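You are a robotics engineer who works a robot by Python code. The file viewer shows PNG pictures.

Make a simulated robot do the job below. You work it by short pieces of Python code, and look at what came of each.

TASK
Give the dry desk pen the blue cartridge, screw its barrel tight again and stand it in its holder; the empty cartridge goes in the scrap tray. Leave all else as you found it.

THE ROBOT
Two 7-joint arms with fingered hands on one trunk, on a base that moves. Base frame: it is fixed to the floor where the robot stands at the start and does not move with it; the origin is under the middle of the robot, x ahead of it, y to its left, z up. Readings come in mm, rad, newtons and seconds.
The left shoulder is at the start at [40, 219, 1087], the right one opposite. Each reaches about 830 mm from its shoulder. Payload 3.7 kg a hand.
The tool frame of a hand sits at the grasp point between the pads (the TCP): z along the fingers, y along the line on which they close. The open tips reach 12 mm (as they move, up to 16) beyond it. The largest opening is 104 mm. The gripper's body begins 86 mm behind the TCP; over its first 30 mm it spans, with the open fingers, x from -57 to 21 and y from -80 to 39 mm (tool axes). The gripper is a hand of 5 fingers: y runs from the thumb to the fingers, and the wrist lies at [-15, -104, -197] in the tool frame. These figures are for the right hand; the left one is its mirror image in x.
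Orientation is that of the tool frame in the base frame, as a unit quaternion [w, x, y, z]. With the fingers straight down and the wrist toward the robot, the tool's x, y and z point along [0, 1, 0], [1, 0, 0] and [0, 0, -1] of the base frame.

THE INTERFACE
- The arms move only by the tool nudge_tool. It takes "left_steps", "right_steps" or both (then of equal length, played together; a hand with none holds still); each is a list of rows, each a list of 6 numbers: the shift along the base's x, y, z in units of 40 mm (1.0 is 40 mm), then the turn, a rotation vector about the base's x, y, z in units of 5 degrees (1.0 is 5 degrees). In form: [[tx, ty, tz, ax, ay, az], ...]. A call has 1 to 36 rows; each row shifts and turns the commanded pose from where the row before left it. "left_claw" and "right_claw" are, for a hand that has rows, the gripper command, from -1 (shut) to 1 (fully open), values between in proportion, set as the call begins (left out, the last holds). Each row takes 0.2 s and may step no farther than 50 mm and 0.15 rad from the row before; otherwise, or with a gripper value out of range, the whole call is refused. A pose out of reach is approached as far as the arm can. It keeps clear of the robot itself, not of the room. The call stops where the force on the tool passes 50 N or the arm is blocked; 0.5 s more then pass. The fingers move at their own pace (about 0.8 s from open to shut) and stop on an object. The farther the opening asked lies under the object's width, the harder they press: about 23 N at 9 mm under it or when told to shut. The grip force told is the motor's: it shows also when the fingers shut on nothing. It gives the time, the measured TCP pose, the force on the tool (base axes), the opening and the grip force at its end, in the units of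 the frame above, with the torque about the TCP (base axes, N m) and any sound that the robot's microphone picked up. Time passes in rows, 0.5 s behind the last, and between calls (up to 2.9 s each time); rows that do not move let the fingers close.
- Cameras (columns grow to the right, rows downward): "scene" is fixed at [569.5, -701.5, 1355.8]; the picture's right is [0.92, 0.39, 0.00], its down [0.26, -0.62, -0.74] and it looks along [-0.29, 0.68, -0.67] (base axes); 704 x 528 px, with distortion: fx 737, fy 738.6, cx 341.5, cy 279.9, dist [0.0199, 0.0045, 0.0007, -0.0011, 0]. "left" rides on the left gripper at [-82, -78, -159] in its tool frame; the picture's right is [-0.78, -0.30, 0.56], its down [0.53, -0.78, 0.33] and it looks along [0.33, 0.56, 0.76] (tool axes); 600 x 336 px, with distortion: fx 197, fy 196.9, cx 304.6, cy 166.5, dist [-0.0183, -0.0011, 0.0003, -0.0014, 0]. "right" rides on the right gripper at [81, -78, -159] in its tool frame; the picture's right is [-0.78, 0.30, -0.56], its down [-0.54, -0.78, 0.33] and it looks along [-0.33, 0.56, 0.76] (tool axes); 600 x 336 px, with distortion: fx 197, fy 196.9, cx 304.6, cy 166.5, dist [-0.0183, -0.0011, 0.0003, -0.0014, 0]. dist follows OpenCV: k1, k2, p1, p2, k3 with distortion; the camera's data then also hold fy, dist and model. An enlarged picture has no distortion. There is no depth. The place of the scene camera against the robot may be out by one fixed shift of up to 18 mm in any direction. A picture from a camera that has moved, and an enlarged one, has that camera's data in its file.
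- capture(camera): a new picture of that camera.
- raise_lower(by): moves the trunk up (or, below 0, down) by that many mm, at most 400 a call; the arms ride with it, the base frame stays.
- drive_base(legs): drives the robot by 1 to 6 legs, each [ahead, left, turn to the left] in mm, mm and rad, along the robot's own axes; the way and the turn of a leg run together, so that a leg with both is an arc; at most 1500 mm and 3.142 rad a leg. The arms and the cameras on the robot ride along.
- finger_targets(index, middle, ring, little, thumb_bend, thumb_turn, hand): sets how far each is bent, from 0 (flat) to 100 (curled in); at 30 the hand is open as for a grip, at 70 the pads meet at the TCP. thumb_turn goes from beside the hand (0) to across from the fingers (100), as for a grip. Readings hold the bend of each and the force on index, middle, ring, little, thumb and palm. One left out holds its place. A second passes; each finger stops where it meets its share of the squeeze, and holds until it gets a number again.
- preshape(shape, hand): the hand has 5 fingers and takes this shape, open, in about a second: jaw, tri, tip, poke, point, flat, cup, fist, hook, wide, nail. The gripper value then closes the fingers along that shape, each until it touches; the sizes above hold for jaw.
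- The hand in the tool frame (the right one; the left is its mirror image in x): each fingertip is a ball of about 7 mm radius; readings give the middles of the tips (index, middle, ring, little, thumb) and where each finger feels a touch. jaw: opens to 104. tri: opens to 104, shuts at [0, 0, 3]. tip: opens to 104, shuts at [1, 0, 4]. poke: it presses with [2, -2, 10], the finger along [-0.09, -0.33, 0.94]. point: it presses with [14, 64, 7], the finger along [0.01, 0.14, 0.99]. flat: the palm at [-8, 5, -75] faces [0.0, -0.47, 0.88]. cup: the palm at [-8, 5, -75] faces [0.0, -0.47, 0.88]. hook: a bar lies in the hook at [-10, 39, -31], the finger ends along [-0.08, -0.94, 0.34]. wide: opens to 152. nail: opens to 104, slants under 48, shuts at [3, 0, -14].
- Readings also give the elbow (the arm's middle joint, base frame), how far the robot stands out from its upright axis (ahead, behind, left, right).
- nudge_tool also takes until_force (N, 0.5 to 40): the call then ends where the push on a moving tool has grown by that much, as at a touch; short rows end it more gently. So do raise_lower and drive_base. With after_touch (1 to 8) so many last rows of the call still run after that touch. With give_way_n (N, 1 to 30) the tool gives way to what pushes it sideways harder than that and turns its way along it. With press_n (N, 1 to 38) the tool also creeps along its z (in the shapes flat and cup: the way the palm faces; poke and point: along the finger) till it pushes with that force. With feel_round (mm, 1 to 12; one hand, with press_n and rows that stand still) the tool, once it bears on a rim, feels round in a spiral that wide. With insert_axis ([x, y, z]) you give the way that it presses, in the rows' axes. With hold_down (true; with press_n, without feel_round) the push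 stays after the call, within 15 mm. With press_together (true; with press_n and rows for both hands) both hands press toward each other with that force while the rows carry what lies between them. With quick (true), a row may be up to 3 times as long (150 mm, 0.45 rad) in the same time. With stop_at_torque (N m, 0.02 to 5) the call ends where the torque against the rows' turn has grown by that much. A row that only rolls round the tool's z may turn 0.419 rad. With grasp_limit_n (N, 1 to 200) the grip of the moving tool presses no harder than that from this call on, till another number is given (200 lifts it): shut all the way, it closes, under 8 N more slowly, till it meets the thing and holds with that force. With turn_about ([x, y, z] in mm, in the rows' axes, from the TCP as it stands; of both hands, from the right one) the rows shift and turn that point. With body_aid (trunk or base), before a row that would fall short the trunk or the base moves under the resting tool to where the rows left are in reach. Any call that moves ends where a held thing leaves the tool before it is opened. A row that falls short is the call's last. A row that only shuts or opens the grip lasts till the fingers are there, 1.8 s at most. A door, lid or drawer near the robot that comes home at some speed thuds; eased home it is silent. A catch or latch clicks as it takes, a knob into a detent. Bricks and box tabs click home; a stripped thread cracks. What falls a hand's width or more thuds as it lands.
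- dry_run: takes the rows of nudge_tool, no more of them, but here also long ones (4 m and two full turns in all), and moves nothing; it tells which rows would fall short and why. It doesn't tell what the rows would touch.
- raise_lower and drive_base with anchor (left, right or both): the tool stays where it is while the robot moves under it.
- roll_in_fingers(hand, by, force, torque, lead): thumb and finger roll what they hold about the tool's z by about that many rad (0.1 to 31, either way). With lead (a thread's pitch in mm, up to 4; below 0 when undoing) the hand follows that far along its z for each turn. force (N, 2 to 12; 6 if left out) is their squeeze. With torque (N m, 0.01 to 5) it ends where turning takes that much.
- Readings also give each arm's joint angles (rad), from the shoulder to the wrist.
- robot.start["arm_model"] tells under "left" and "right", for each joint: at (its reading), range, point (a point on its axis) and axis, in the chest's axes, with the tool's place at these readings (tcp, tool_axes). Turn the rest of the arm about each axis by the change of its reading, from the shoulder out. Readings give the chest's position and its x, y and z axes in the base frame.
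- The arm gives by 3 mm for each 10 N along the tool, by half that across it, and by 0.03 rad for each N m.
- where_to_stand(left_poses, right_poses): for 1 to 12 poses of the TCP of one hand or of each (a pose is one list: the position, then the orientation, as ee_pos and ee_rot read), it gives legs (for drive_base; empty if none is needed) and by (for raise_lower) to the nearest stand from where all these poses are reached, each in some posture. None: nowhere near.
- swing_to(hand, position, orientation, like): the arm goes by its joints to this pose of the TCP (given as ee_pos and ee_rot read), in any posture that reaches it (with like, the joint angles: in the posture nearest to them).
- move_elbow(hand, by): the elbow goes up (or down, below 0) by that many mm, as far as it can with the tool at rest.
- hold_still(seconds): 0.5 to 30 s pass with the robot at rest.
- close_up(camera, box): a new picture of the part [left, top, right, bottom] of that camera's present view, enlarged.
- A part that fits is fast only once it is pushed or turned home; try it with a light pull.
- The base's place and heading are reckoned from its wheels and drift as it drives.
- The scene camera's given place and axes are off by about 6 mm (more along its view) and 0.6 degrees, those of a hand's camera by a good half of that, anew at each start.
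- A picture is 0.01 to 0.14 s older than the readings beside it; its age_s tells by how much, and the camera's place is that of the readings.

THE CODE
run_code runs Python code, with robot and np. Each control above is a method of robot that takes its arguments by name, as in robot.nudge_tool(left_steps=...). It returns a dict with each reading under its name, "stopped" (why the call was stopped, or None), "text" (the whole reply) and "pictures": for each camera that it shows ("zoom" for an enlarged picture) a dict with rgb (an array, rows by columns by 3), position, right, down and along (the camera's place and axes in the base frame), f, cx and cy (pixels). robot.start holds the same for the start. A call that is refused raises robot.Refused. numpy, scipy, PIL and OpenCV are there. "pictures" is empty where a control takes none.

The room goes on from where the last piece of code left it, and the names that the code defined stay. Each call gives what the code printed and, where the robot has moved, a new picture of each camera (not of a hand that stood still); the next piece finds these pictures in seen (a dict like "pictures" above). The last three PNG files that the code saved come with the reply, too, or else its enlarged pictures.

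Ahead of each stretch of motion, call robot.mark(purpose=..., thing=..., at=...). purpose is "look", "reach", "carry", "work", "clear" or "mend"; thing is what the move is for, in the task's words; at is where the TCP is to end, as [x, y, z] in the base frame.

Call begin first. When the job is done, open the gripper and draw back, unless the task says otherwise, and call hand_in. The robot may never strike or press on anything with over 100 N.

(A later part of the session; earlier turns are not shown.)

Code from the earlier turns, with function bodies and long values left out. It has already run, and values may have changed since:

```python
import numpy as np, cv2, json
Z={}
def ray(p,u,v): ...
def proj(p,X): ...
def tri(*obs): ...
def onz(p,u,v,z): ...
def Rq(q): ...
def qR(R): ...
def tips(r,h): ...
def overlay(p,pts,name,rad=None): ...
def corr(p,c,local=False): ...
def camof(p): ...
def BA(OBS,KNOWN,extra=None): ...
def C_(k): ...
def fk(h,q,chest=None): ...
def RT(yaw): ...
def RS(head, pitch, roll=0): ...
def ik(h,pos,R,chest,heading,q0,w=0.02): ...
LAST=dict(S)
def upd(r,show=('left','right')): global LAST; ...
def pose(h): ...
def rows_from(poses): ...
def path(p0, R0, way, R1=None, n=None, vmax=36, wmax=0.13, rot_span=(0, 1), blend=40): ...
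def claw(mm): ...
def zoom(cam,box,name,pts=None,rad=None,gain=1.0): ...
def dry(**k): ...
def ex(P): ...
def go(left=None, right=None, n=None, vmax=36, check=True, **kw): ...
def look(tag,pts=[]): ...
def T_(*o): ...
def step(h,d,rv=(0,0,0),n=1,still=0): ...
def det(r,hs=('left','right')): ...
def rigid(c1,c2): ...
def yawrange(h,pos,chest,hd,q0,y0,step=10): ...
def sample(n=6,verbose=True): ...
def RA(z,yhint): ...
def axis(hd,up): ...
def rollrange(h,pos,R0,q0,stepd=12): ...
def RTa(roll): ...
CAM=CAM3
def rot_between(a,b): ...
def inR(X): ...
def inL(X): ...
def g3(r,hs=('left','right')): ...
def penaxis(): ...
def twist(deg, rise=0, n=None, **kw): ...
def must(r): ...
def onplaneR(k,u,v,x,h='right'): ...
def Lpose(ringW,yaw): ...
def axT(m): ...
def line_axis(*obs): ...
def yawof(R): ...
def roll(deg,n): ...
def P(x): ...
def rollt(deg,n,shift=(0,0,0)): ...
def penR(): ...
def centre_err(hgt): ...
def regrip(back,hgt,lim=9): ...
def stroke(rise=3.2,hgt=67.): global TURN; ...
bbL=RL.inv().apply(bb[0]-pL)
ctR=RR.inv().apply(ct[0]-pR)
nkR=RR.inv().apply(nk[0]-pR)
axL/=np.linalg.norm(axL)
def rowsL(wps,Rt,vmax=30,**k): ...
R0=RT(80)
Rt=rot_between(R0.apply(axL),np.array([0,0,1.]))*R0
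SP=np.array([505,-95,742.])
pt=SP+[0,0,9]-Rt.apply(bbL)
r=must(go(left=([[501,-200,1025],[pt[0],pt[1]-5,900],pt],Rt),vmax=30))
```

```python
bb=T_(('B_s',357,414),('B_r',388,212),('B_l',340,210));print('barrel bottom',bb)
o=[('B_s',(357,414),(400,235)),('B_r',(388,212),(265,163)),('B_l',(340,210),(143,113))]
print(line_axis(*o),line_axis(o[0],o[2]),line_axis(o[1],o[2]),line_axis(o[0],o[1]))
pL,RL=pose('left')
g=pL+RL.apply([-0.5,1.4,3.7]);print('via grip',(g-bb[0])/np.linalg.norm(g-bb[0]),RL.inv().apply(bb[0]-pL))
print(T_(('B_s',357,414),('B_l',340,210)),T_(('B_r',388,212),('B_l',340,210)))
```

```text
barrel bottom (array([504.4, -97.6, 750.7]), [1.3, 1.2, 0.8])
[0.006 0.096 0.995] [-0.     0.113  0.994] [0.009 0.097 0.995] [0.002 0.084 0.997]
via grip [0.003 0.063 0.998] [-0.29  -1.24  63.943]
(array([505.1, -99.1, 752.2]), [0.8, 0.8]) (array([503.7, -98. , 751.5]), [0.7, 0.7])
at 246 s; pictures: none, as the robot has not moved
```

```python
axw=np.array([0.004,0.088,0.996]);axw/=np.linalg.norm(axw)
rv=rot_between(axw,np.array([0,0,1.])).as_rotvec(degrees=True);print(rv)
r=must(upd(robot.nudge_tool(left_steps=step('l',[0,0,-5.5],rv,n=3),turn_about=[float(v) for v in bb[0]-pL])));g3(r,('left',))
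zoom('scene',[470,270,550,350],'B_s',gain=1.4)
zoom('right',[175,245,255,305],'B_r',gain=1.6)
zoom('left',[275,160,385,240],'B_l',gain=1.4)
```

```text
[ 5.049 -0.23   0.   ]
left t 247.0 pos [504.0, -103.3, 809.5] F [-0.8, 0.5, 0.0] T [0.03, 0.02, 0.03] gap 4.9 grip 6.0 ff [4.0, 1.9, 0.0, 0.0, 4.8, 0.0]
right t 247.0 pos [500.1, -275.0, 858.2] F [0.0, 0.0, 0.7] T [0.05, -0.01, -0.03] gap 36.0 grip 19.5 ff [23.1, 0.0, 0.1, 0.0, 16.4, 0.0]
left tips [-8.9, 10.7, 3.9] [9.4, 7.5, 5.0] [0.2, -11.2, 1.9] touch [[-5.1, 6.2, 3.5], [3.8, 4.7, 3.5], None, None, [0.0, -4.6, 3.1]] ff [4.0, 1.9, 0.0, 0.0, 4.8, 0.0] grip 6.0
at 247 s; pictures: scene, left, B_s.png, B_r.png, B_l.png
```

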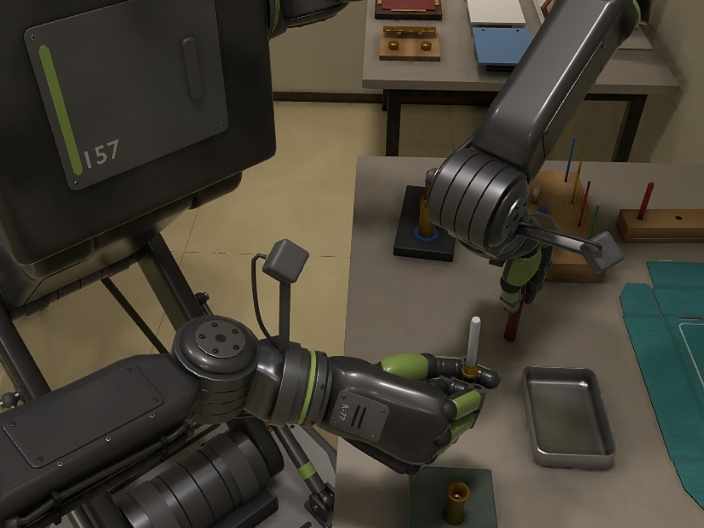

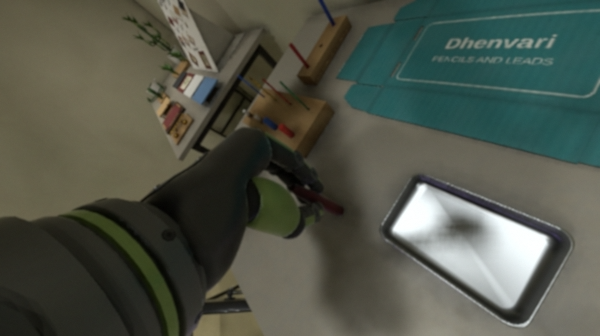

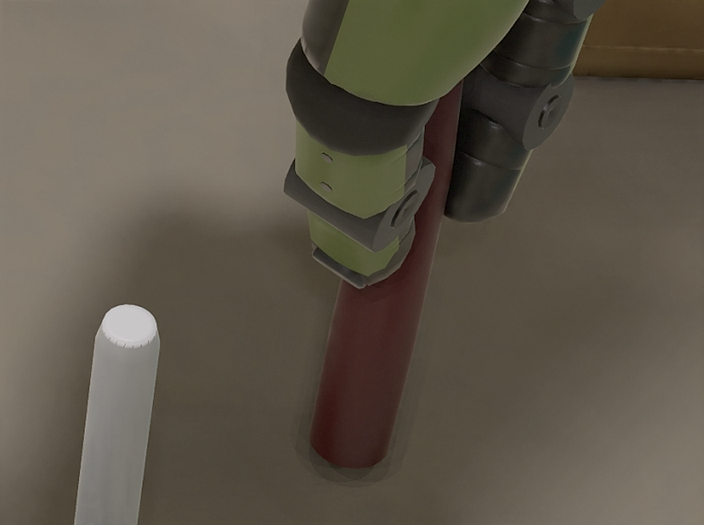

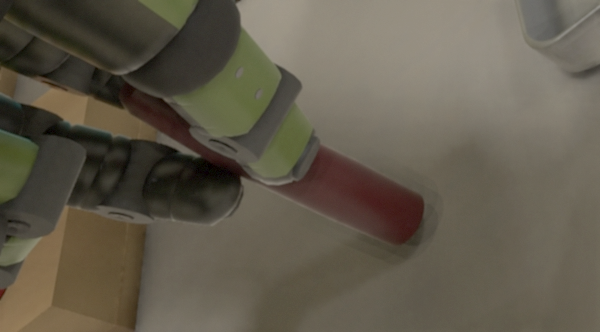

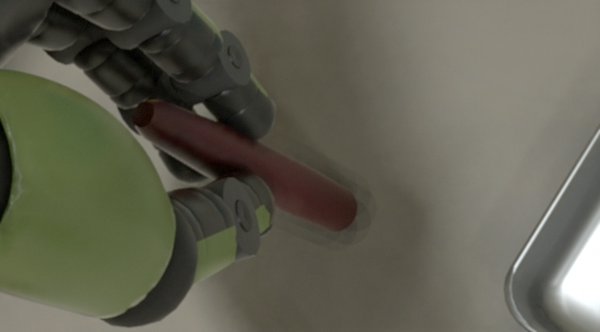

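```python
o=[('B_s',(349,445),(383,285)),('B_r',(407,219),(300,170)),('B_l',(340,210),(143,113))]
print(line_axis(*o),T_(('B_s',349,445),('B_r',407,219),('B_l',340,210)))
r=upd(robot.nudge_tool(left_steps=step('l',[0,0,-7],n=7),until_force=1.5));g3(r,('left',))
zoom('scene',[470,270,550,350],'B_s',gain=1.4)
zoom('right',[175,245,255,305],'B_r',gain=1.6)
zoom('left',[275,160,385,240],'B_l',gain=1.4)
```

```text
[-0.003  0.015  1.   ] (array([504.2, -98.1, 743.8]), [1.5, 0.7, 1.0])
STOPPED: stopped in row 7 (left hand): the force on the tool changed by as much as was asked; the commanded pose now lies on the row's line, as far along as the tool got
left t 249.2 pos [504.1, -100.3, 802.3] F [0.5, 0.0, 2.8] T [0.0, -0.01, -0.01] gap 3.8 grip 7.3 ff [5.9, 3.6, 0.0, 0.0, 6.3, 0.0]
right t 249.2 pos [499.9, -275.0, 858.3] F [0.3, 0.0, 0.1] T [0.0, 0.01, -0.03] gap 36.0 grip 19.5 ff [23.1, 0.0, 0.1, 0.0, 16.4, 0.0]
left tips [-8.1, 10.3, 3.9] [8.9, 6.3, 3.4] [0.0, -11.0, 2.9] touch [[-5.4, 7.2, 3.8], [4.2, 4.8, 3.8], None, None, [0.0, -5.2, 3.7]] ff [5.9, 3.6, 0.0, 0.0, 6.3, 0.0] grip 7.3
at 249 s; pictures: scene, left, B_s.png, B_r.png, B_l.png
```

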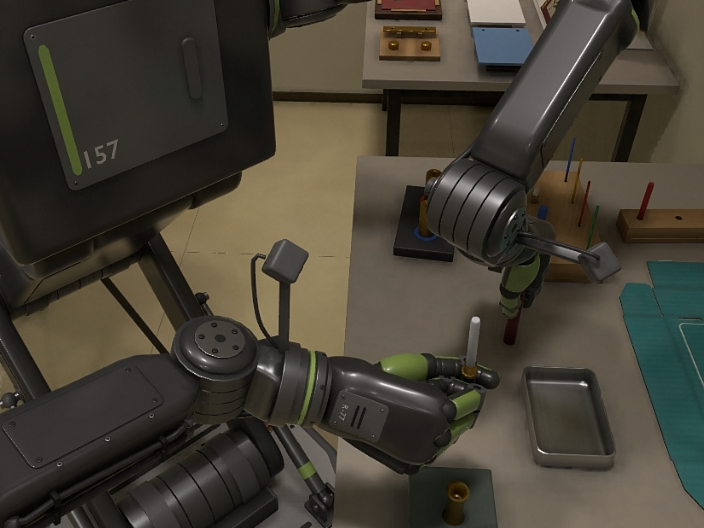

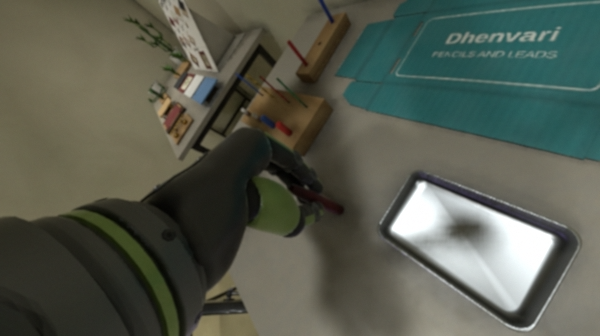

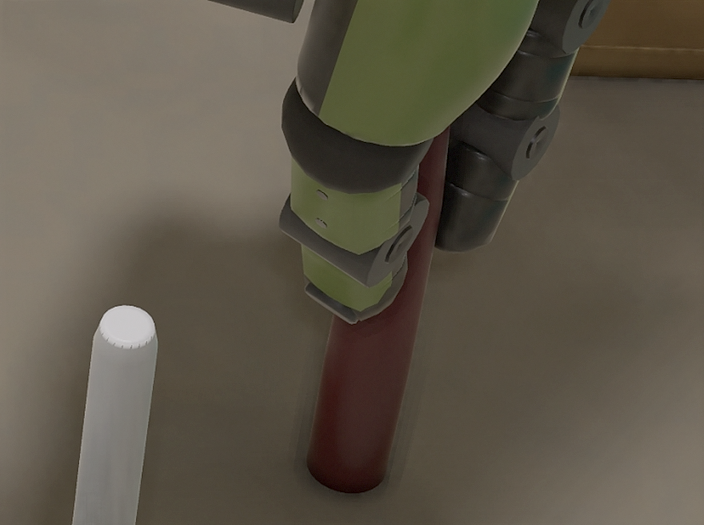

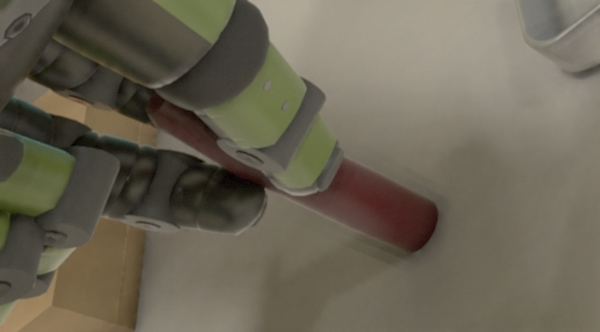

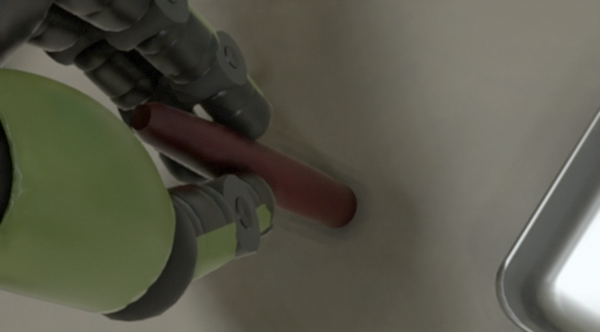

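```python
o=[('B_s',(346,469),(376,320)),('B_r',(421,227),(315,176)),('B_l',(339,206),(140,117))]
a=line_axis(*o);bb=T_(('B_s',346,469),('B_r',421,227),('B_l',339,206));print(a,bb)
pL,RL=pose('left');g=pL+RL.apply([-0.5,1.4,3.7]);print('via grip',(g-bb[0])/np.linalg.norm(g-bb[0]))
if np.degrees(np.arccos(a[2]))<3:
    PBAR=(pL.copy(),RL)
    robot.mark(purpose='clear',thing='barrel of the desk pen',at=[float(v) for v in pL+[0,0,70]])
    r=upd(robot.nudge_tool(left_steps=[[0.]*6]*3,left_claw=claw(38)));g3(r,('left',))
    zoom('scene',[470,270,550,350],'B_s',gain=1.4)
    zoom('right',[175,245,255,305],'B_r',gain=1.6)
    zoom('left',[275,160,385,240],'B_l',gain=1.4)
```

```text
[-0.008 -0.021  1.   ] (array([504.7, -95.2, 735.3]), [1.3, 0.2, 1.2])
via grip [ 0.003 -0.056  0.998]
left t 250.8 pos [502.6, -101.6, 800.9] F [-0.4, -0.2, 0.3] T [-0.01, 0.0, 0.03] gap 38.3 grip 0.1 ff [0.0, 0.0, 0.0, 0.0, 0.1, 0.0]
right t 250.8 pos [500.0, -274.9, 858.3] F [-0.7, 0.3, 1.1] T [-0.01, -0.02, 0.05] gap 36.0 grip 20.3 ff [23.1, 0.0, 0.0, 0.1, 16.3, 0.0]
left tips [-9.0, 25.8, 3.8] [9.2, 25.8, 4.3] [-0.5, -27.0, 2.9] touch None ff [0.0, 0.0, 0.0, 0.0, 0.1, 0.0] grip 0.1
at 251 s; pictures: scene, left, B_s.png, B_r.png, B_l.png
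```

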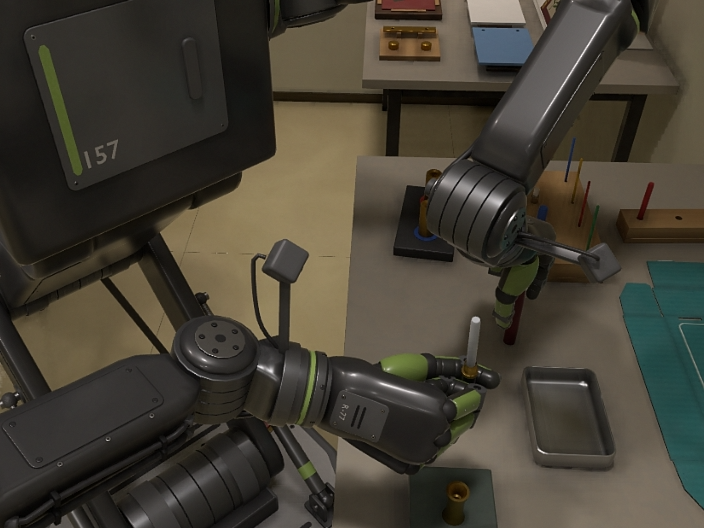

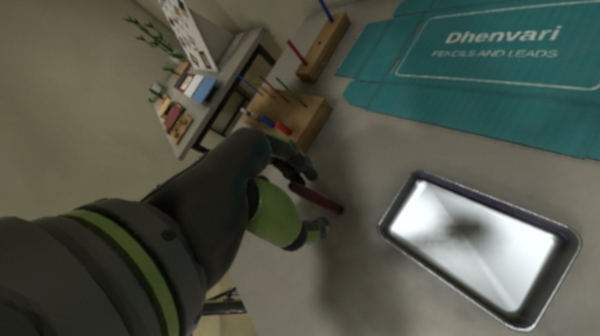

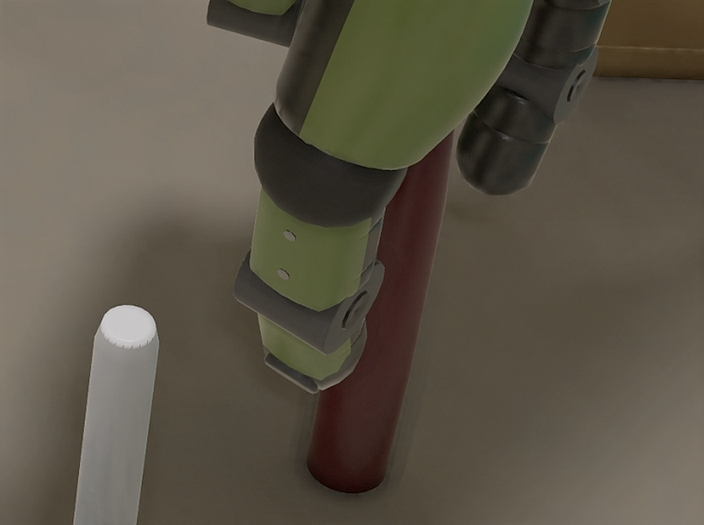

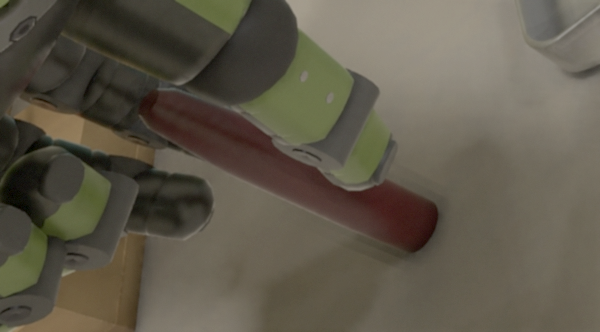

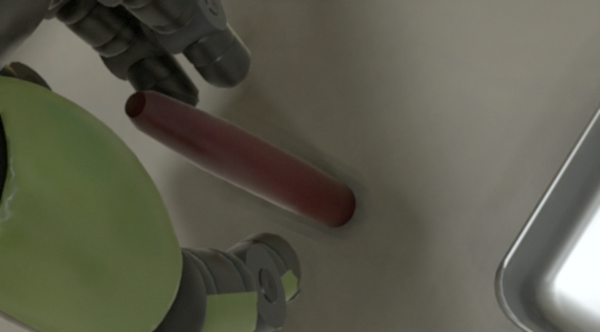

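```python
Z['Bref_l']=Z['B_l'];Z['Bref_r']=Z['B_r'];Z['Bref_s']=Z['B_s']
btop=T_(('B_r',148,103),('B_l',134,105));print('barrel top',btop)
pL,RL=pose('left');pR,RR=pose('right')
ct=pR+RR.apply(ctR);nk=pR+RR.apply(nkR);uc=(ct-nk)/np.linalg.norm(ct-nk);print(ct,uc)
R0=RT(30);Rc=rot_between(np.array([0,0,1.]),uc)*R0
ph=ct+uc*30
robot.mark(purpose='reach',thing='empty cartridge',at=[float(v) for v in ct-uc*10])
r=must(go(left=([pL+[0,0,75],[500,-150,985],ph],Rc,dict(rot_span=(0.25,1.0))),vmax=30))
r=upd(robot.preshape(shape='tip',hand='left'));g3(r,('left',))
```

```text
barrel top (array([504. , -94.7, 832.2]), [0.0, 0.0])
[ 494.437 -299.443  955.228] [-0.034 -0.066  0.997]
left t 254.9 pos [493.5, -302.4, 985.7] F [-1.1, -0.6, 0.3] T [0.03, -0.05, 0.02] gap 38.3 grip 0.0 ff [0.0, 0.2, 0.0, 0.0, 0.0, 0.0]
right t 254.9 pos [499.9, -276.0, 858.3] F [0.3, 0.1, 0.8] T [-0.02, 0.0, 0.0] gap 36.0 grip 19.8 ff [23.0, 0.0, 0.0, 0.0, 16.3, 0.1]
left t 255.8 pos [494.0, -302.3, 985.7] F [0.0, 0.2, -1.2] T [-0.01, 0.0, -0.02] gap 98.5 grip 0.1 ff [0.0, 0.0, 0.1, 0.0, 0.0, 0.1]
right t 255.8 pos [499.9, -276.0, 858.3] F [-0.5, 0.3, -0.1] T [-0.01, 0.0, -0.01] gap 36.0 grip 19.7 ff [23.1, 0.0, 0.0, 0.0, 16.3, 0.1]
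left tips [-0.3, 57.7, 2.4] [9.0, -3.0, -46.3] [0.1, -58.6, 2.0] touch None ff [0.0, 0.0, 0.1, 0.0, 0.0, 0.1] grip 0.1
at 256 s; pictures: scene, left
```

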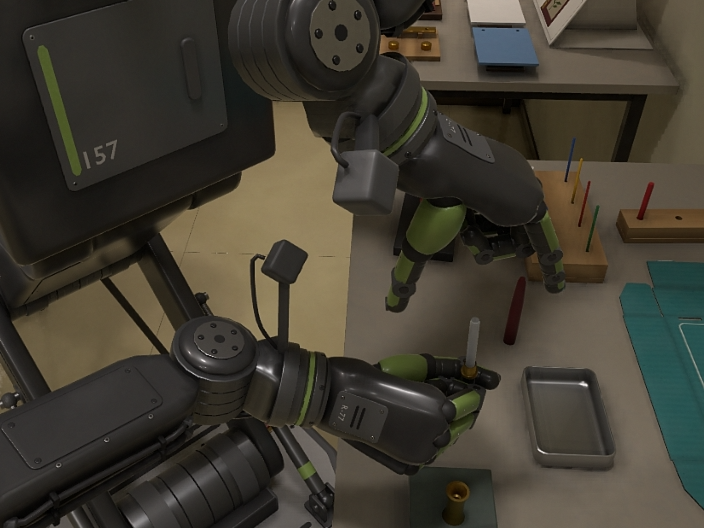

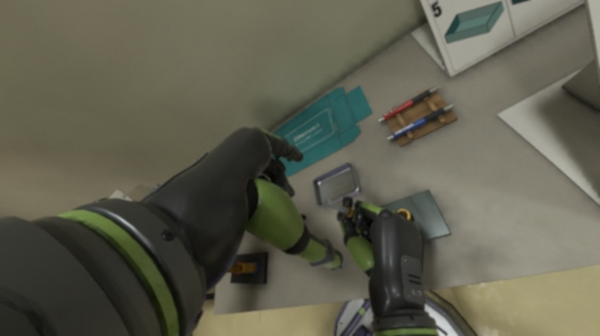

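```python
pL,RL=pose('left')
tgt=ct-uc*11
r=must(upd(robot.nudge_tool(left_steps=step('l',tgt-pL,(Rc*RL.inv()).as_rotvec(degrees=True),n=6),left_claw=claw(26))));g3(r,('left',))
zoom('scene',[435,295,515,375],'C_s',gain=1.4)
zoom('right',[225,80,325,180],'C_r',gain=1.6)
zoom('left',[285,170,365,230],'C_l',gain=1.4)
```

```text
left t 257.5 pos [494.4, -296.2, 942.4] F [-0.3, -0.1, 0.4] T [-0.02, 0.0, -0.02] gap 28.8 grip 8.3 ff [0.1, 0.0, 0.1, 0.0, 0.0, 0.0]
right t 257.5 pos [499.9, -276.0, 858.4] F [0.3, 0.1, -0.3] T [0.03, 0.0, -0.01] gap 36.0 grip 20.2 ff [23.1, 0.1, 0.0, 0.0, 16.3, 0.1]
left tips [-0.9, 15.4, 3.2] [8.6, -2.7, -48.4] [-0.6, -18.9, 2.2] touch None ff [0.1, 0.0, 0.1, 0.0, 0.0, 0.0] grip 8.3
at 258 s; pictures: scene, left, C_s.png, C_r.png, C_l.png
```

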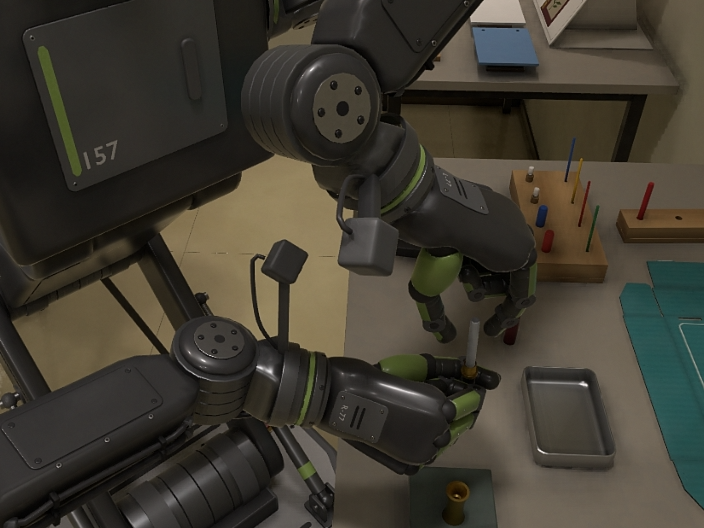

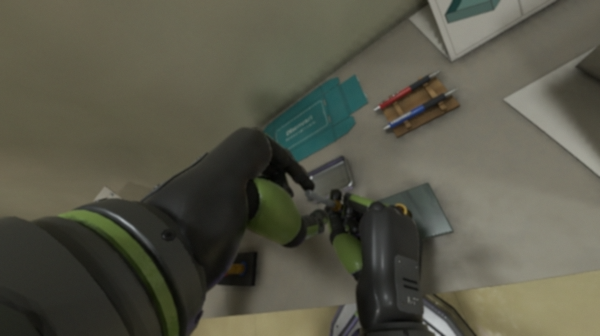

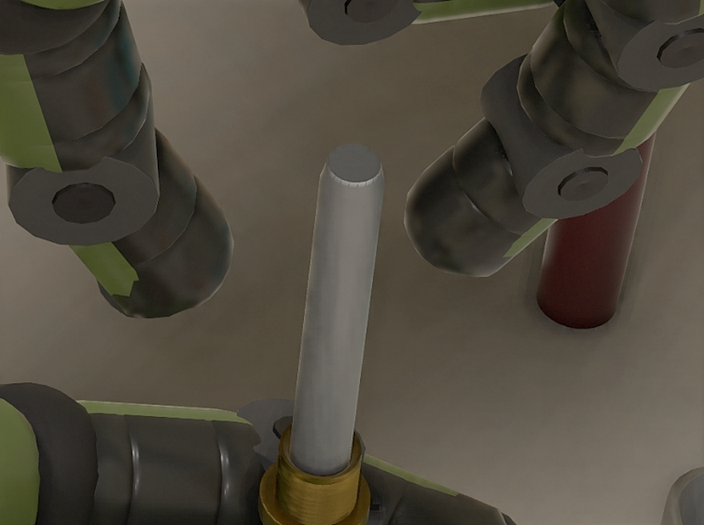

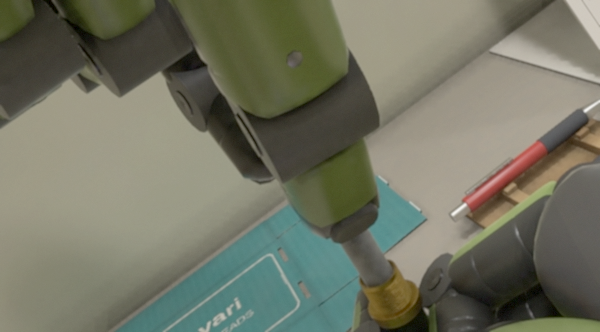

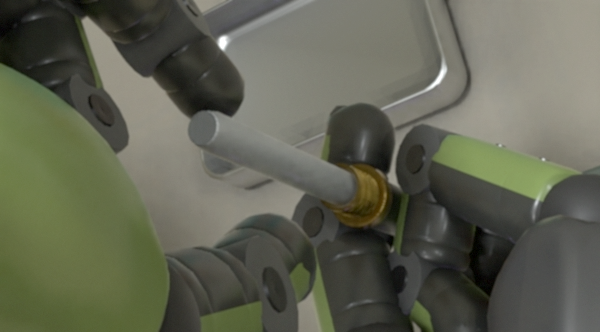

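```python
pL,RL=pose('left')
def L_(p): return RL.inv().apply(p-pL).round(1)
t=T_(('C_s',354,163),('C_l',202,128));n_=T_(('C_s',322,452),('C_l',345,190),('C_r',378,277))
ti=T_(('C_s',467,215),('C_l',204,78));tt=T_(('C_s',168,253),('C_l',270,258))
print(t,L_(t[0]));print(n_,L_(n_[0]));print('index',ti,L_(ti[0]),'thumb',tt,L_(tt[0]))
a,b=L_(t[0]),L_(n_[0]);print('at tips',a+(b-a)*(3.5-a[2])/(b[2]-a[2]))
```

```text
(array([ 495.6, -305.4,  959.8]), [0.1, 0.1]) [ -7.9  -2.5 -17.9]
(array([ 497.1, -297.7,  903. ]), [0.5, 1.0, 0.6]) [-4.2 -0.9 39.3]
index (array([ 508. , -295. ,  947.5]), [0.7, 0.7]) [-5.6 12.7 -4.6] thumb (array([ 477.5, -310.2,  942.7]), [0.4, 0.4]) [ -3.7 -21.6  -1.8]
at tips [-6.516 -1.901  3.5  ]
at 258 s; pictures: none, as the robot has not moved
```

```python
print(CAM)
tp=tips(LAST,'left')[[0,4]]
for k in('C_s','C_l','C_r'): print(k,[proj(C_(k),p).round() for p in tp],Z[k]['f'],[round(Z[k]['f']*7/np.linalg.norm(p-C_(k)['position'])) for p in tp])
zoom('scene',[435,295,515,375],'C_s',pts=list(tp),rad=7,gain=1.4)
zoom('left',[285,170,365,230],'C_l',pts=list(tp),rad=7,gain=1.4)
zoom('right',[225,80,325,180],'C_r',pts=list(tp),rad=7,gain=1.6);
```

```text
{'scene': array([-12.157,   0.29 ,  13.731,   0.   ,  -0.002,  -0.007]), 'left': array([-2.518,  2.297, -1.224, -0.004, -0.005,  0.01 ]), 'right': array([0.515, 1.255, 1.798, 0.001, 0.003, 0.001])}
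C_s [array([477., 221.]), array([186., 250.])] 4848.0 [59, 60]
C_l [array([206.,  91.]), array([264., 257.])] 1083.5 [37, 39]
C_r [array([264., 150.]), array([331., 186.])] 649.7 [30, 37]
at 258 s; pictures: C_s.png, C_l.png, C_r.png
```

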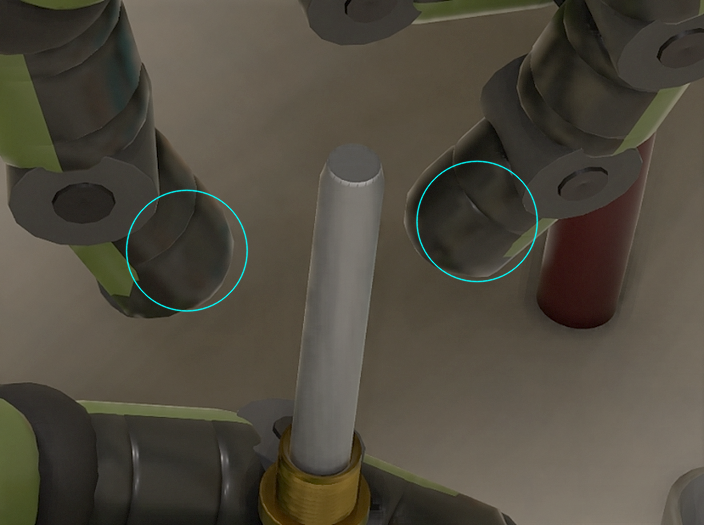

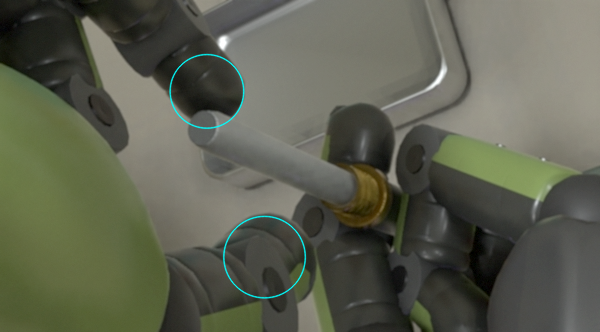

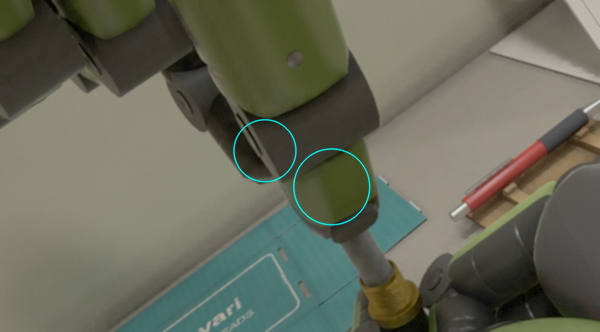

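```python
pR,RR=pose('right');ct=pR+RR.apply(ctR);nk=pR+RR.apply(nkR)
print('from R frame',L_(ct),L_(nk))
print('L cam on z',L_(onz(C_('C_l'),202-2,128+5,ct[2])),L_(onz(C_('C_l'),345-2,190+5,nk[2])))
print('S cam on z',L_(onz(C_('C_s'),354+13,163+2,ct[2])),L_(onz(C_('C_s'),322+13,452+2,nk[2])))
print([proj(C_('C_r'),p).round() for p in(ct,nk)])
uv=proj(C_('C_r'),ct)
print('R+L',L_(T_(('C_r',*uv),('C_l',200,133))[0]),L_(T_(('C_r',378,277),('C_l',343,195))[0]))
print('R+S',L_(T_(('C_r',*uv),('C_s',367,165))[0]),L_(T_(('C_r',378,277),('C_s',335,454))[0]))
```

```text
from R frame [ -3.1  -1.6 -13.2] [-3.2 -1.5 39.2]
L cam on z [ -4.7  -0.3 -13.1] [-4.6 -1.9 39.1]
S cam on z [ -4.3   0.3 -13.1] [-4.3  0.4 39.3]
[array([262.,  93.]), array([378., 280.])]
R+L [ -3.9   0.4 -12.3] [-4.  -1.4 39.2]
R+S [ -3.7   0.5 -12.5] [-3.8  0.5 40. ]
at 258 s; pictures: none, as the robot has not moved
```

```python
d=RL.apply([-3.2,0,0.]);print(d)
r=must(upd(robot.nudge_tool(left_steps=step('l',d,n=1,still=1),left_claw=claw(17))));g3(r,('left',))
tp=tips(LAST,'left')[[0,4]]
zoom('scene',[435,295,515,375],'C_s',pts=list(tp),rad=7,gain=1.4)
zoom('left',[285,170,365,230],'C_l',pts=list(tp),rad=7,gain=1.4)
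zoom('right',[225,80,325,180],'C_r',pts=list(tp),rad=7,gain=1.6)
pL,RL=pose('left');pR,RR=pose('right');print(L_(pR+RR.apply(ctR)),L_(pR+RR.apply(nkR)))
```

```text
[ 1.599 -2.769 -0.13 ]
left t 258.4 pos [494.8, -299.6, 944.2] F [0.7, 0.5, 1.3] T [-0.01, 0.03, -0.03] gap 14.1 grip 0.1 ff [0.1, 0.0, 0.1, 0.0, 0.0, 0.0]
right t 258.4 pos [499.9, -276.0, 858.3] F [-0.2, -0.3, 0.0] T [-0.02, 0.0, 0.03] gap 36.0 grip 19.4 ff [22.8, 0.0, 0.0, 0.1, 16.0, 0.0]
left tips [0.2, 15.8, 3.4] [9.0, -4.3, -47.2] [0.0, -16.0, 3.5] touch None ff [0.1, 0.0, 0.1, 0.0, 0.0, 0.0] grip 0.1
[ -0.1  -0.2 -11.1] [-0.1 -0.2 41.3]
at 258 s; pictures: scene, left, C_s.png, C_l.png, C_r.png
```

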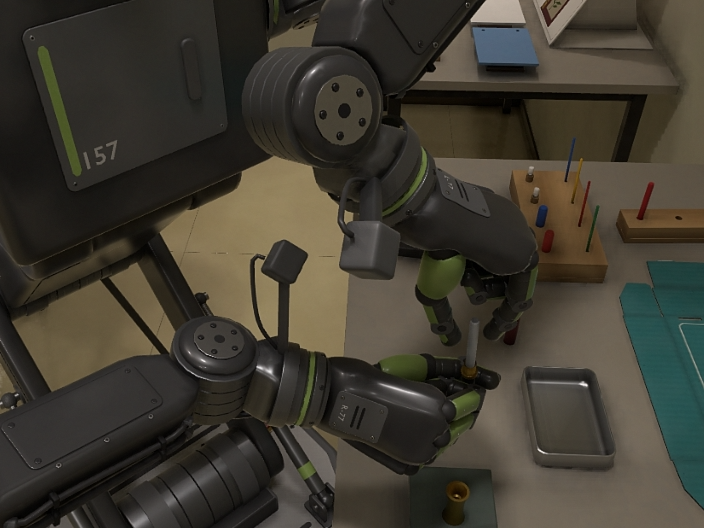

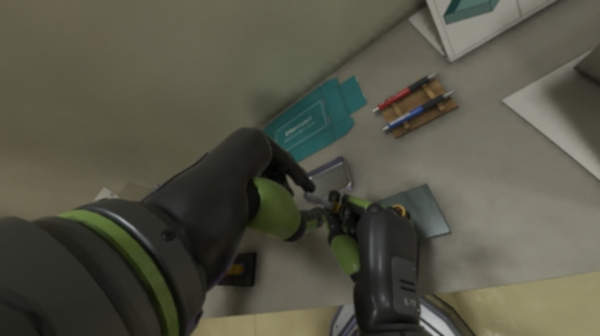

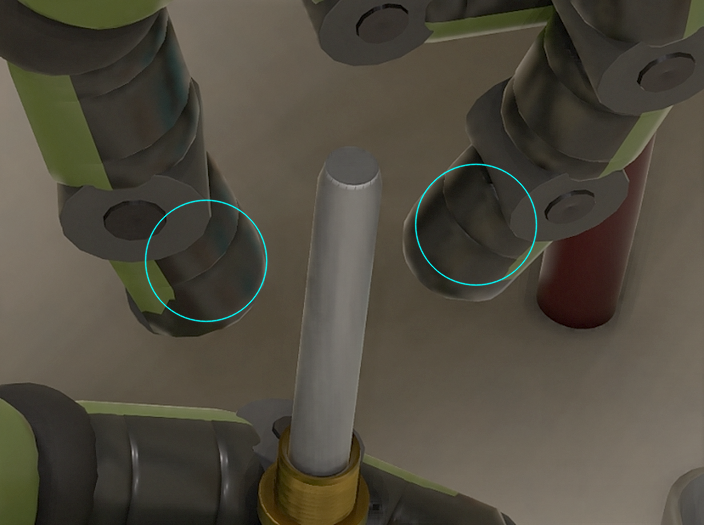

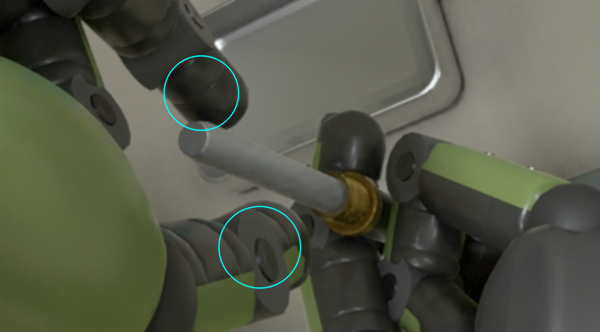

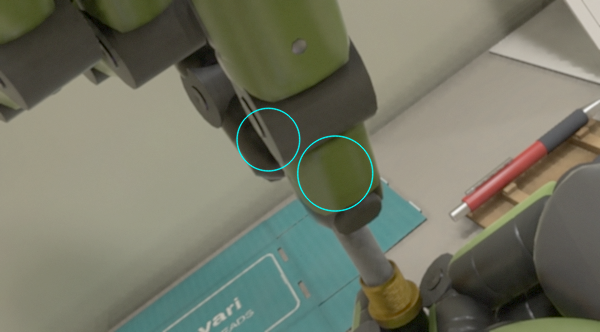

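```python
r=upd(robot.nudge_tool(left_steps=[[0.]*6]*5,left_claw=-1,grasp_limit_n=7));g3(r,('left',))
tp=tips(LAST,'left')[[0,4]]
zoom('scene',[435,295,515,375],'C_s',gain=1.4)
zoom('left',[285,170,365,230],'C_l',gain=1.4)
zoom('right',[225,80,325,180],'C_r',gain=1.6);
```

```text
left t 260.5 pos [494.8, -299.6, 944.0] F [-0.3, 0.6, -0.2] T [0.0, -0.02, 0.01] gap 1.8 grip 7.0 ff [6.2, 0.1, 0.0, 0.1, 6.1, 0.1]
right t 260.5 pos [499.8, -276.2, 858.4] F [-0.9, 0.4, 0.5] T [-0.04, -0.04, 0.02] gap 36.0 grip 19.3 ff [22.9, 0.0, 0.0, 0.1, 16.0, 0.1]
left tips [-0.7, 8.0, 4.8] [8.6, -1.5, -58.6] [-0.3, -9.0, 3.0] touch [[-1.9, 2.9, 4.1], None, None, None, [-0.9, -4.7, 2.8]] ff [6.2, 0.1, 0.0, 0.1, 6.1, 0.1] grip 7.0
at 261 s; pictures: scene, left, C_s.png, C_l.png, C_r.png
```

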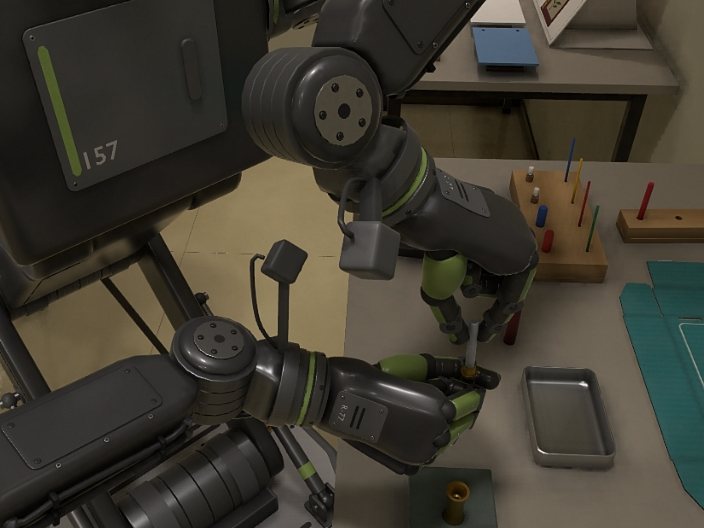

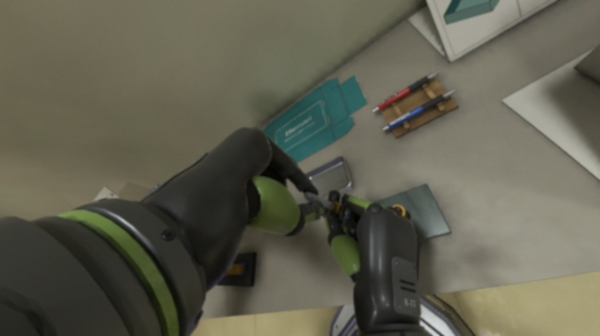

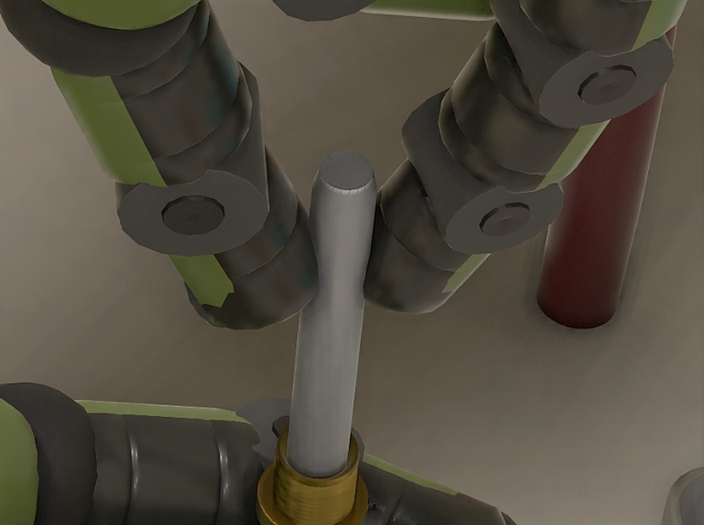

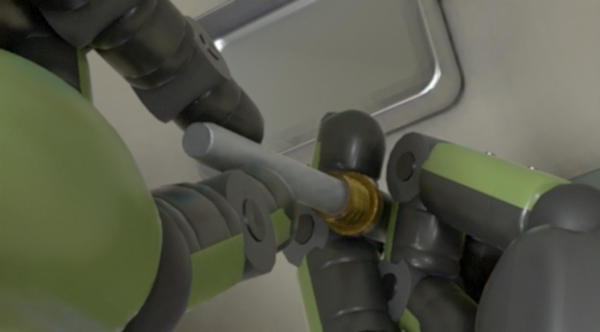

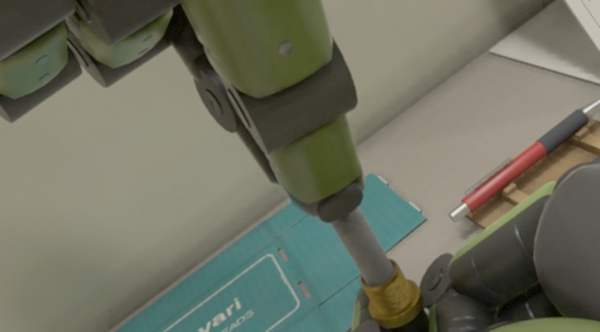

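```python
pR,RR=pose('right');ct=pR+RR.apply(ctR);nk=pR+RR.apply(nkR);uc=(ct-nk)/np.linalg.norm(ct-nk)
Z['seat_s']=Z['C_s'];Z['seat_r']=Z['C_r']
robot.mark(purpose='work',thing='empty cartridge',at=[float(v) for v in pose('left')[0]+uc*30])
r=upd(robot.nudge_tool(left_steps=step('l',uc*7,n=7),until_force=5));g3(r);print(r.get('sound'),[k for k in r if 'sound' in k or 'hear' in k])
zoom('scene',[435,295,515,385],'C_s',gain=1.4)
zoom('left',[285,170,365,230],'C_l',gain=1.4)
zoom('right',[245,100,335,190],'C_r',gain=1.6);
```

```text
STOPPED: stopped in row 7 (left hand): the force on the tool changed by as much as was asked; the commanded pose now lies on the row's line, as far along as the tool got
left t 262.8 pos [494.6, -300.3, 949.1] F [0.7, -0.7, -1.1] T [0.03, 0.03, 0.02] gap 1.1 grip 6.5 ff [6.4, 0.0, 0.1, 0.1, 6.3, 0.1]
right t 262.8 pos [499.7, -276.4, 861.6] F [-0.4, -1.2, 1.4] T [0.01, -0.01, -0.02] gap 36.0 grip 19.3 ff [22.7, 0.1, 0.0, 0.1, 15.9, 0.1]
left tips [-1.0, 7.7, 3.9] [7.3, -1.8, -58.3] [-0.7, -9.5, 3.4] touch [[-2.7, 2.1, 4.0], None, None, None, [-2.5, -4.8, 2.7]] ff [6.4, 0.0, 0.1, 0.1, 6.3, 0.1] grip 6.5
right tips [6.1, -2.3, -58.7] [-9.9, -6.1, -57.1] [19.1, 20.4, -15.6] touch [[12.2, 7.0, -34.0], None, None, None, [16.9, 7.3, -23.1]] ff [22.7, 0.1, 0.0, 0.1, 15.9, 0.1] grip 19.3
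None []
at 263 s; pictures: scene, left, C_s.png, C_l.png, C_r.png
```

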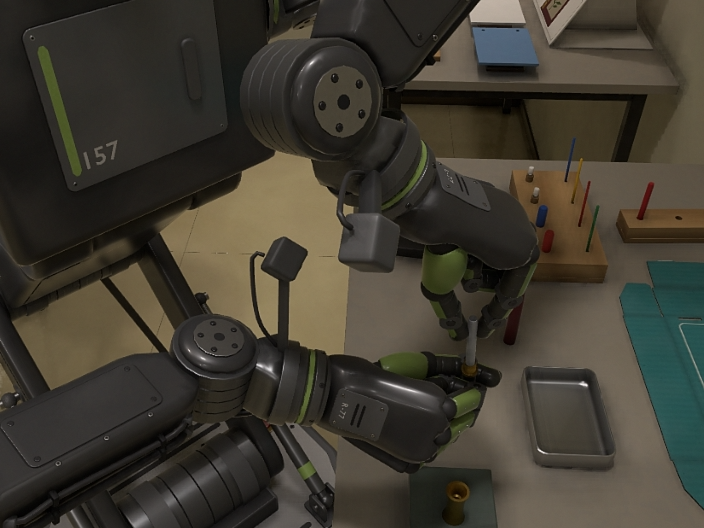

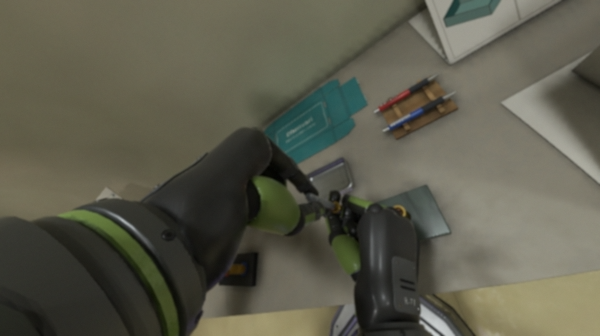

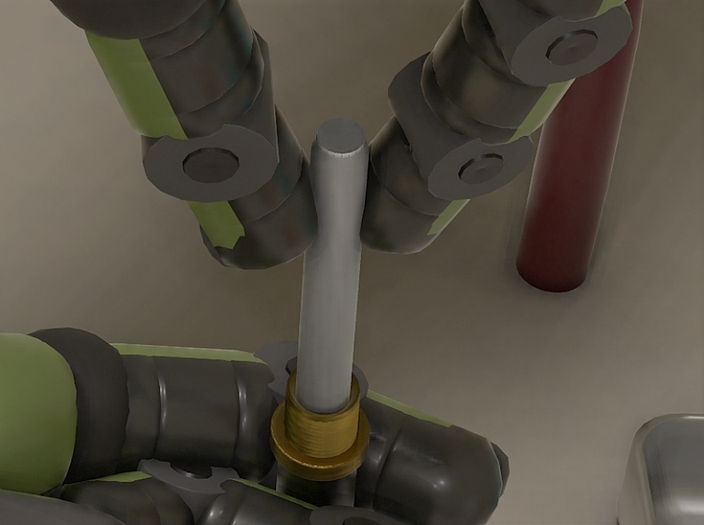

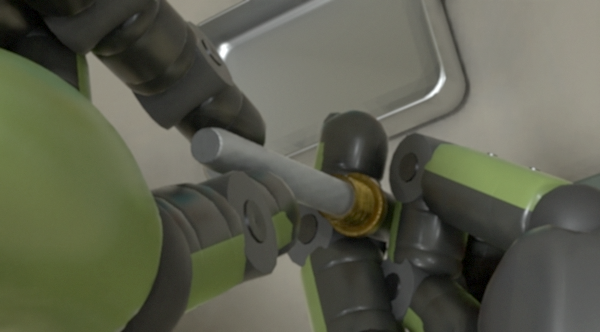

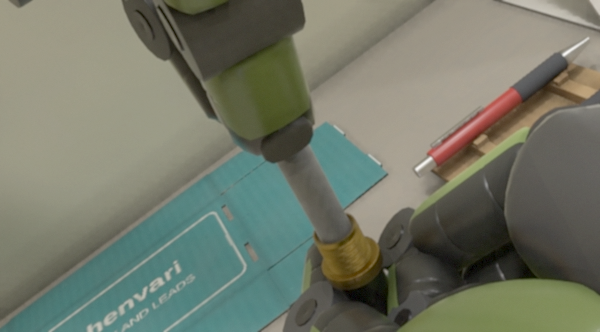

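```python
pL,RL=pose('left')
robot.mark(purpose='mend',thing='empty cartridge',at=[float(v) for v in pL+RL.apply([-1.5,0,4.])])
r=upd(robot.nudge_tool(left_steps=[[0.]*6]+step('l',RL.apply([-1.5,0,4.]),n=1,still=1),left_claw=claw(15)));g3(r,('left',))
zoom('scene',[435,295,515,375],'C_s',gain=1.4)
zoom('left',[285,170,365,230],'C_l',gain=1.4)
zoom('right',[225,80,325,180],'C_r',gain=1.6)
pL,RL=pose('left');pR,RR=pose('right');print(L_(pR+RR.apply(ctR)),L_(pR+RR.apply(nkR)))
```

```text
left t 264.4 pos [494.3, -302.9, 945.1] F [-0.6, -0.6, 0.0] T [0.01, 0.0, -0.01] gap 13.7 grip 0.1 ff [0.1, 0.1, 0.0, 0.0, 0.0, 0.0]
right t 264.4 pos [499.7, -276.2, 861.2] F [0.1, -0.1, 0.3] T [-0.01, 0.0, 0.0] gap 36.0 grip 19.6 ff [22.7, 0.0, 0.1, 0.0, 16.1, 0.0]
left tips [-0.4, 15.5, 4.4] [8.1, -4.1, -47.2] [-0.3, -16.1, 2.9] touch None ff [0.1, 0.1, 0.0, 0.0, 0.0, 0.0] grip 0.1
[  2.8   1.8 -12.9] [ 2.6  1.8 39.4]
at 264 s; pictures: scene, left, C_s.png, C_l.png, C_r.png
```

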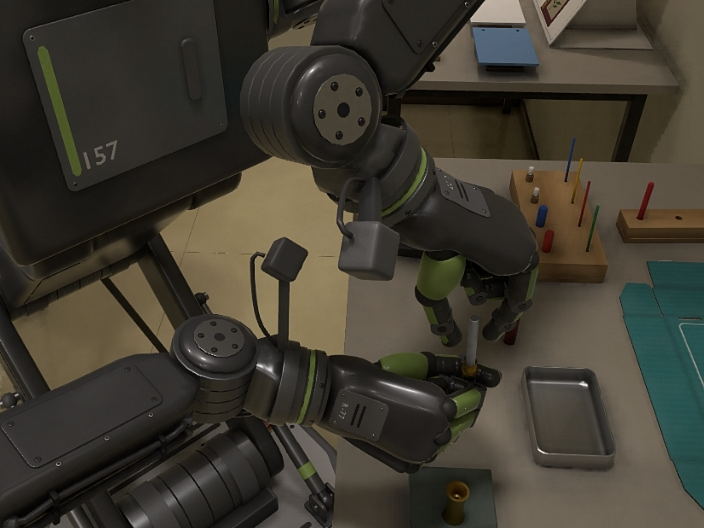

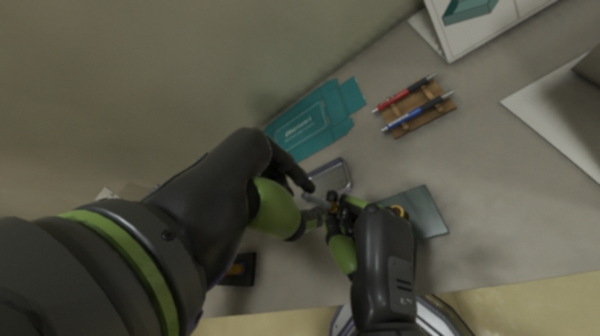

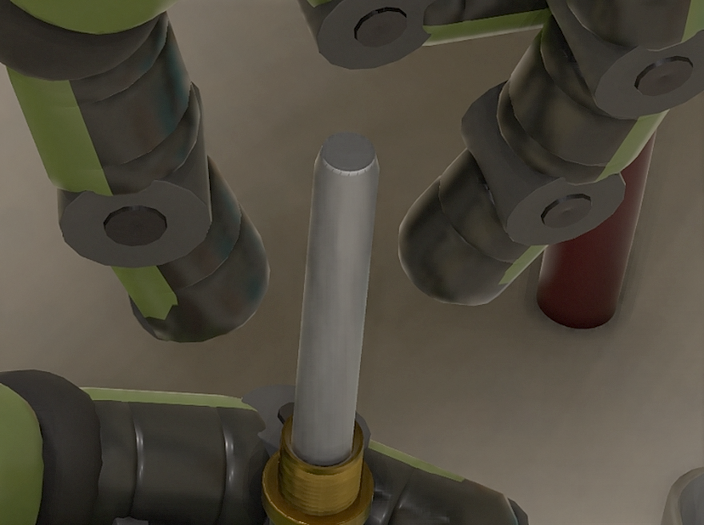

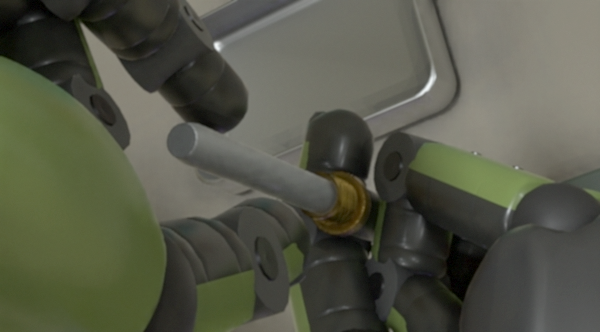

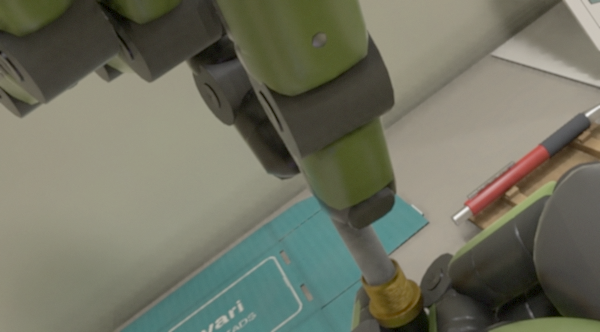

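```python
r=upd(robot.nudge_tool(left_steps=step('l',RL.apply([1.5,1.0,0.]),n=1,still=1)));g3(r,('left',))
zoom('scene',[435,295,515,375],'C_s',gain=1.4)
zoom('left',[285,170,365,230],'C_l',gain=1.4)
zoom('right',[225,80,325,180],'C_r',gain=1.6)
pL,RL=pose('left');pR,RR=pose('right');print(L_(pR+RR.apply(ctR)),L_(pR+RR.apply(nkR)))
```

```text
left t 265.1 pos [496.4, -301.2, 946.7] F [0.3, 0.0, 0.3] T [-0.03, 0.01, -0.03] gap 13.7 grip 0.0 ff [0.1, 0.1, 0.1, 0.0, 0.1, 0.0]
right t 265.1 pos [499.8, -276.2, 861.2] F [0.5, 0.5, 0.3] T [0.02, 0.02, 0.03] gap 36.0 grip 19.7 ff [22.6, 0.0, 0.0, 0.0, 16.2, 0.0]
left tips [-0.4, 15.5, 4.4] [8.1, -4.1, -47.2] [-0.3, -16.1, 2.9] touch None ff [0.1, 0.1, 0.1, 0.0, 0.1, 0.0] grip 0.0
[  2.3  -0.9 -11.5] [ 2.1 -0.9 40.9]
at 265 s; pictures: scene, C_s.png, C_l.png, C_r.png
```

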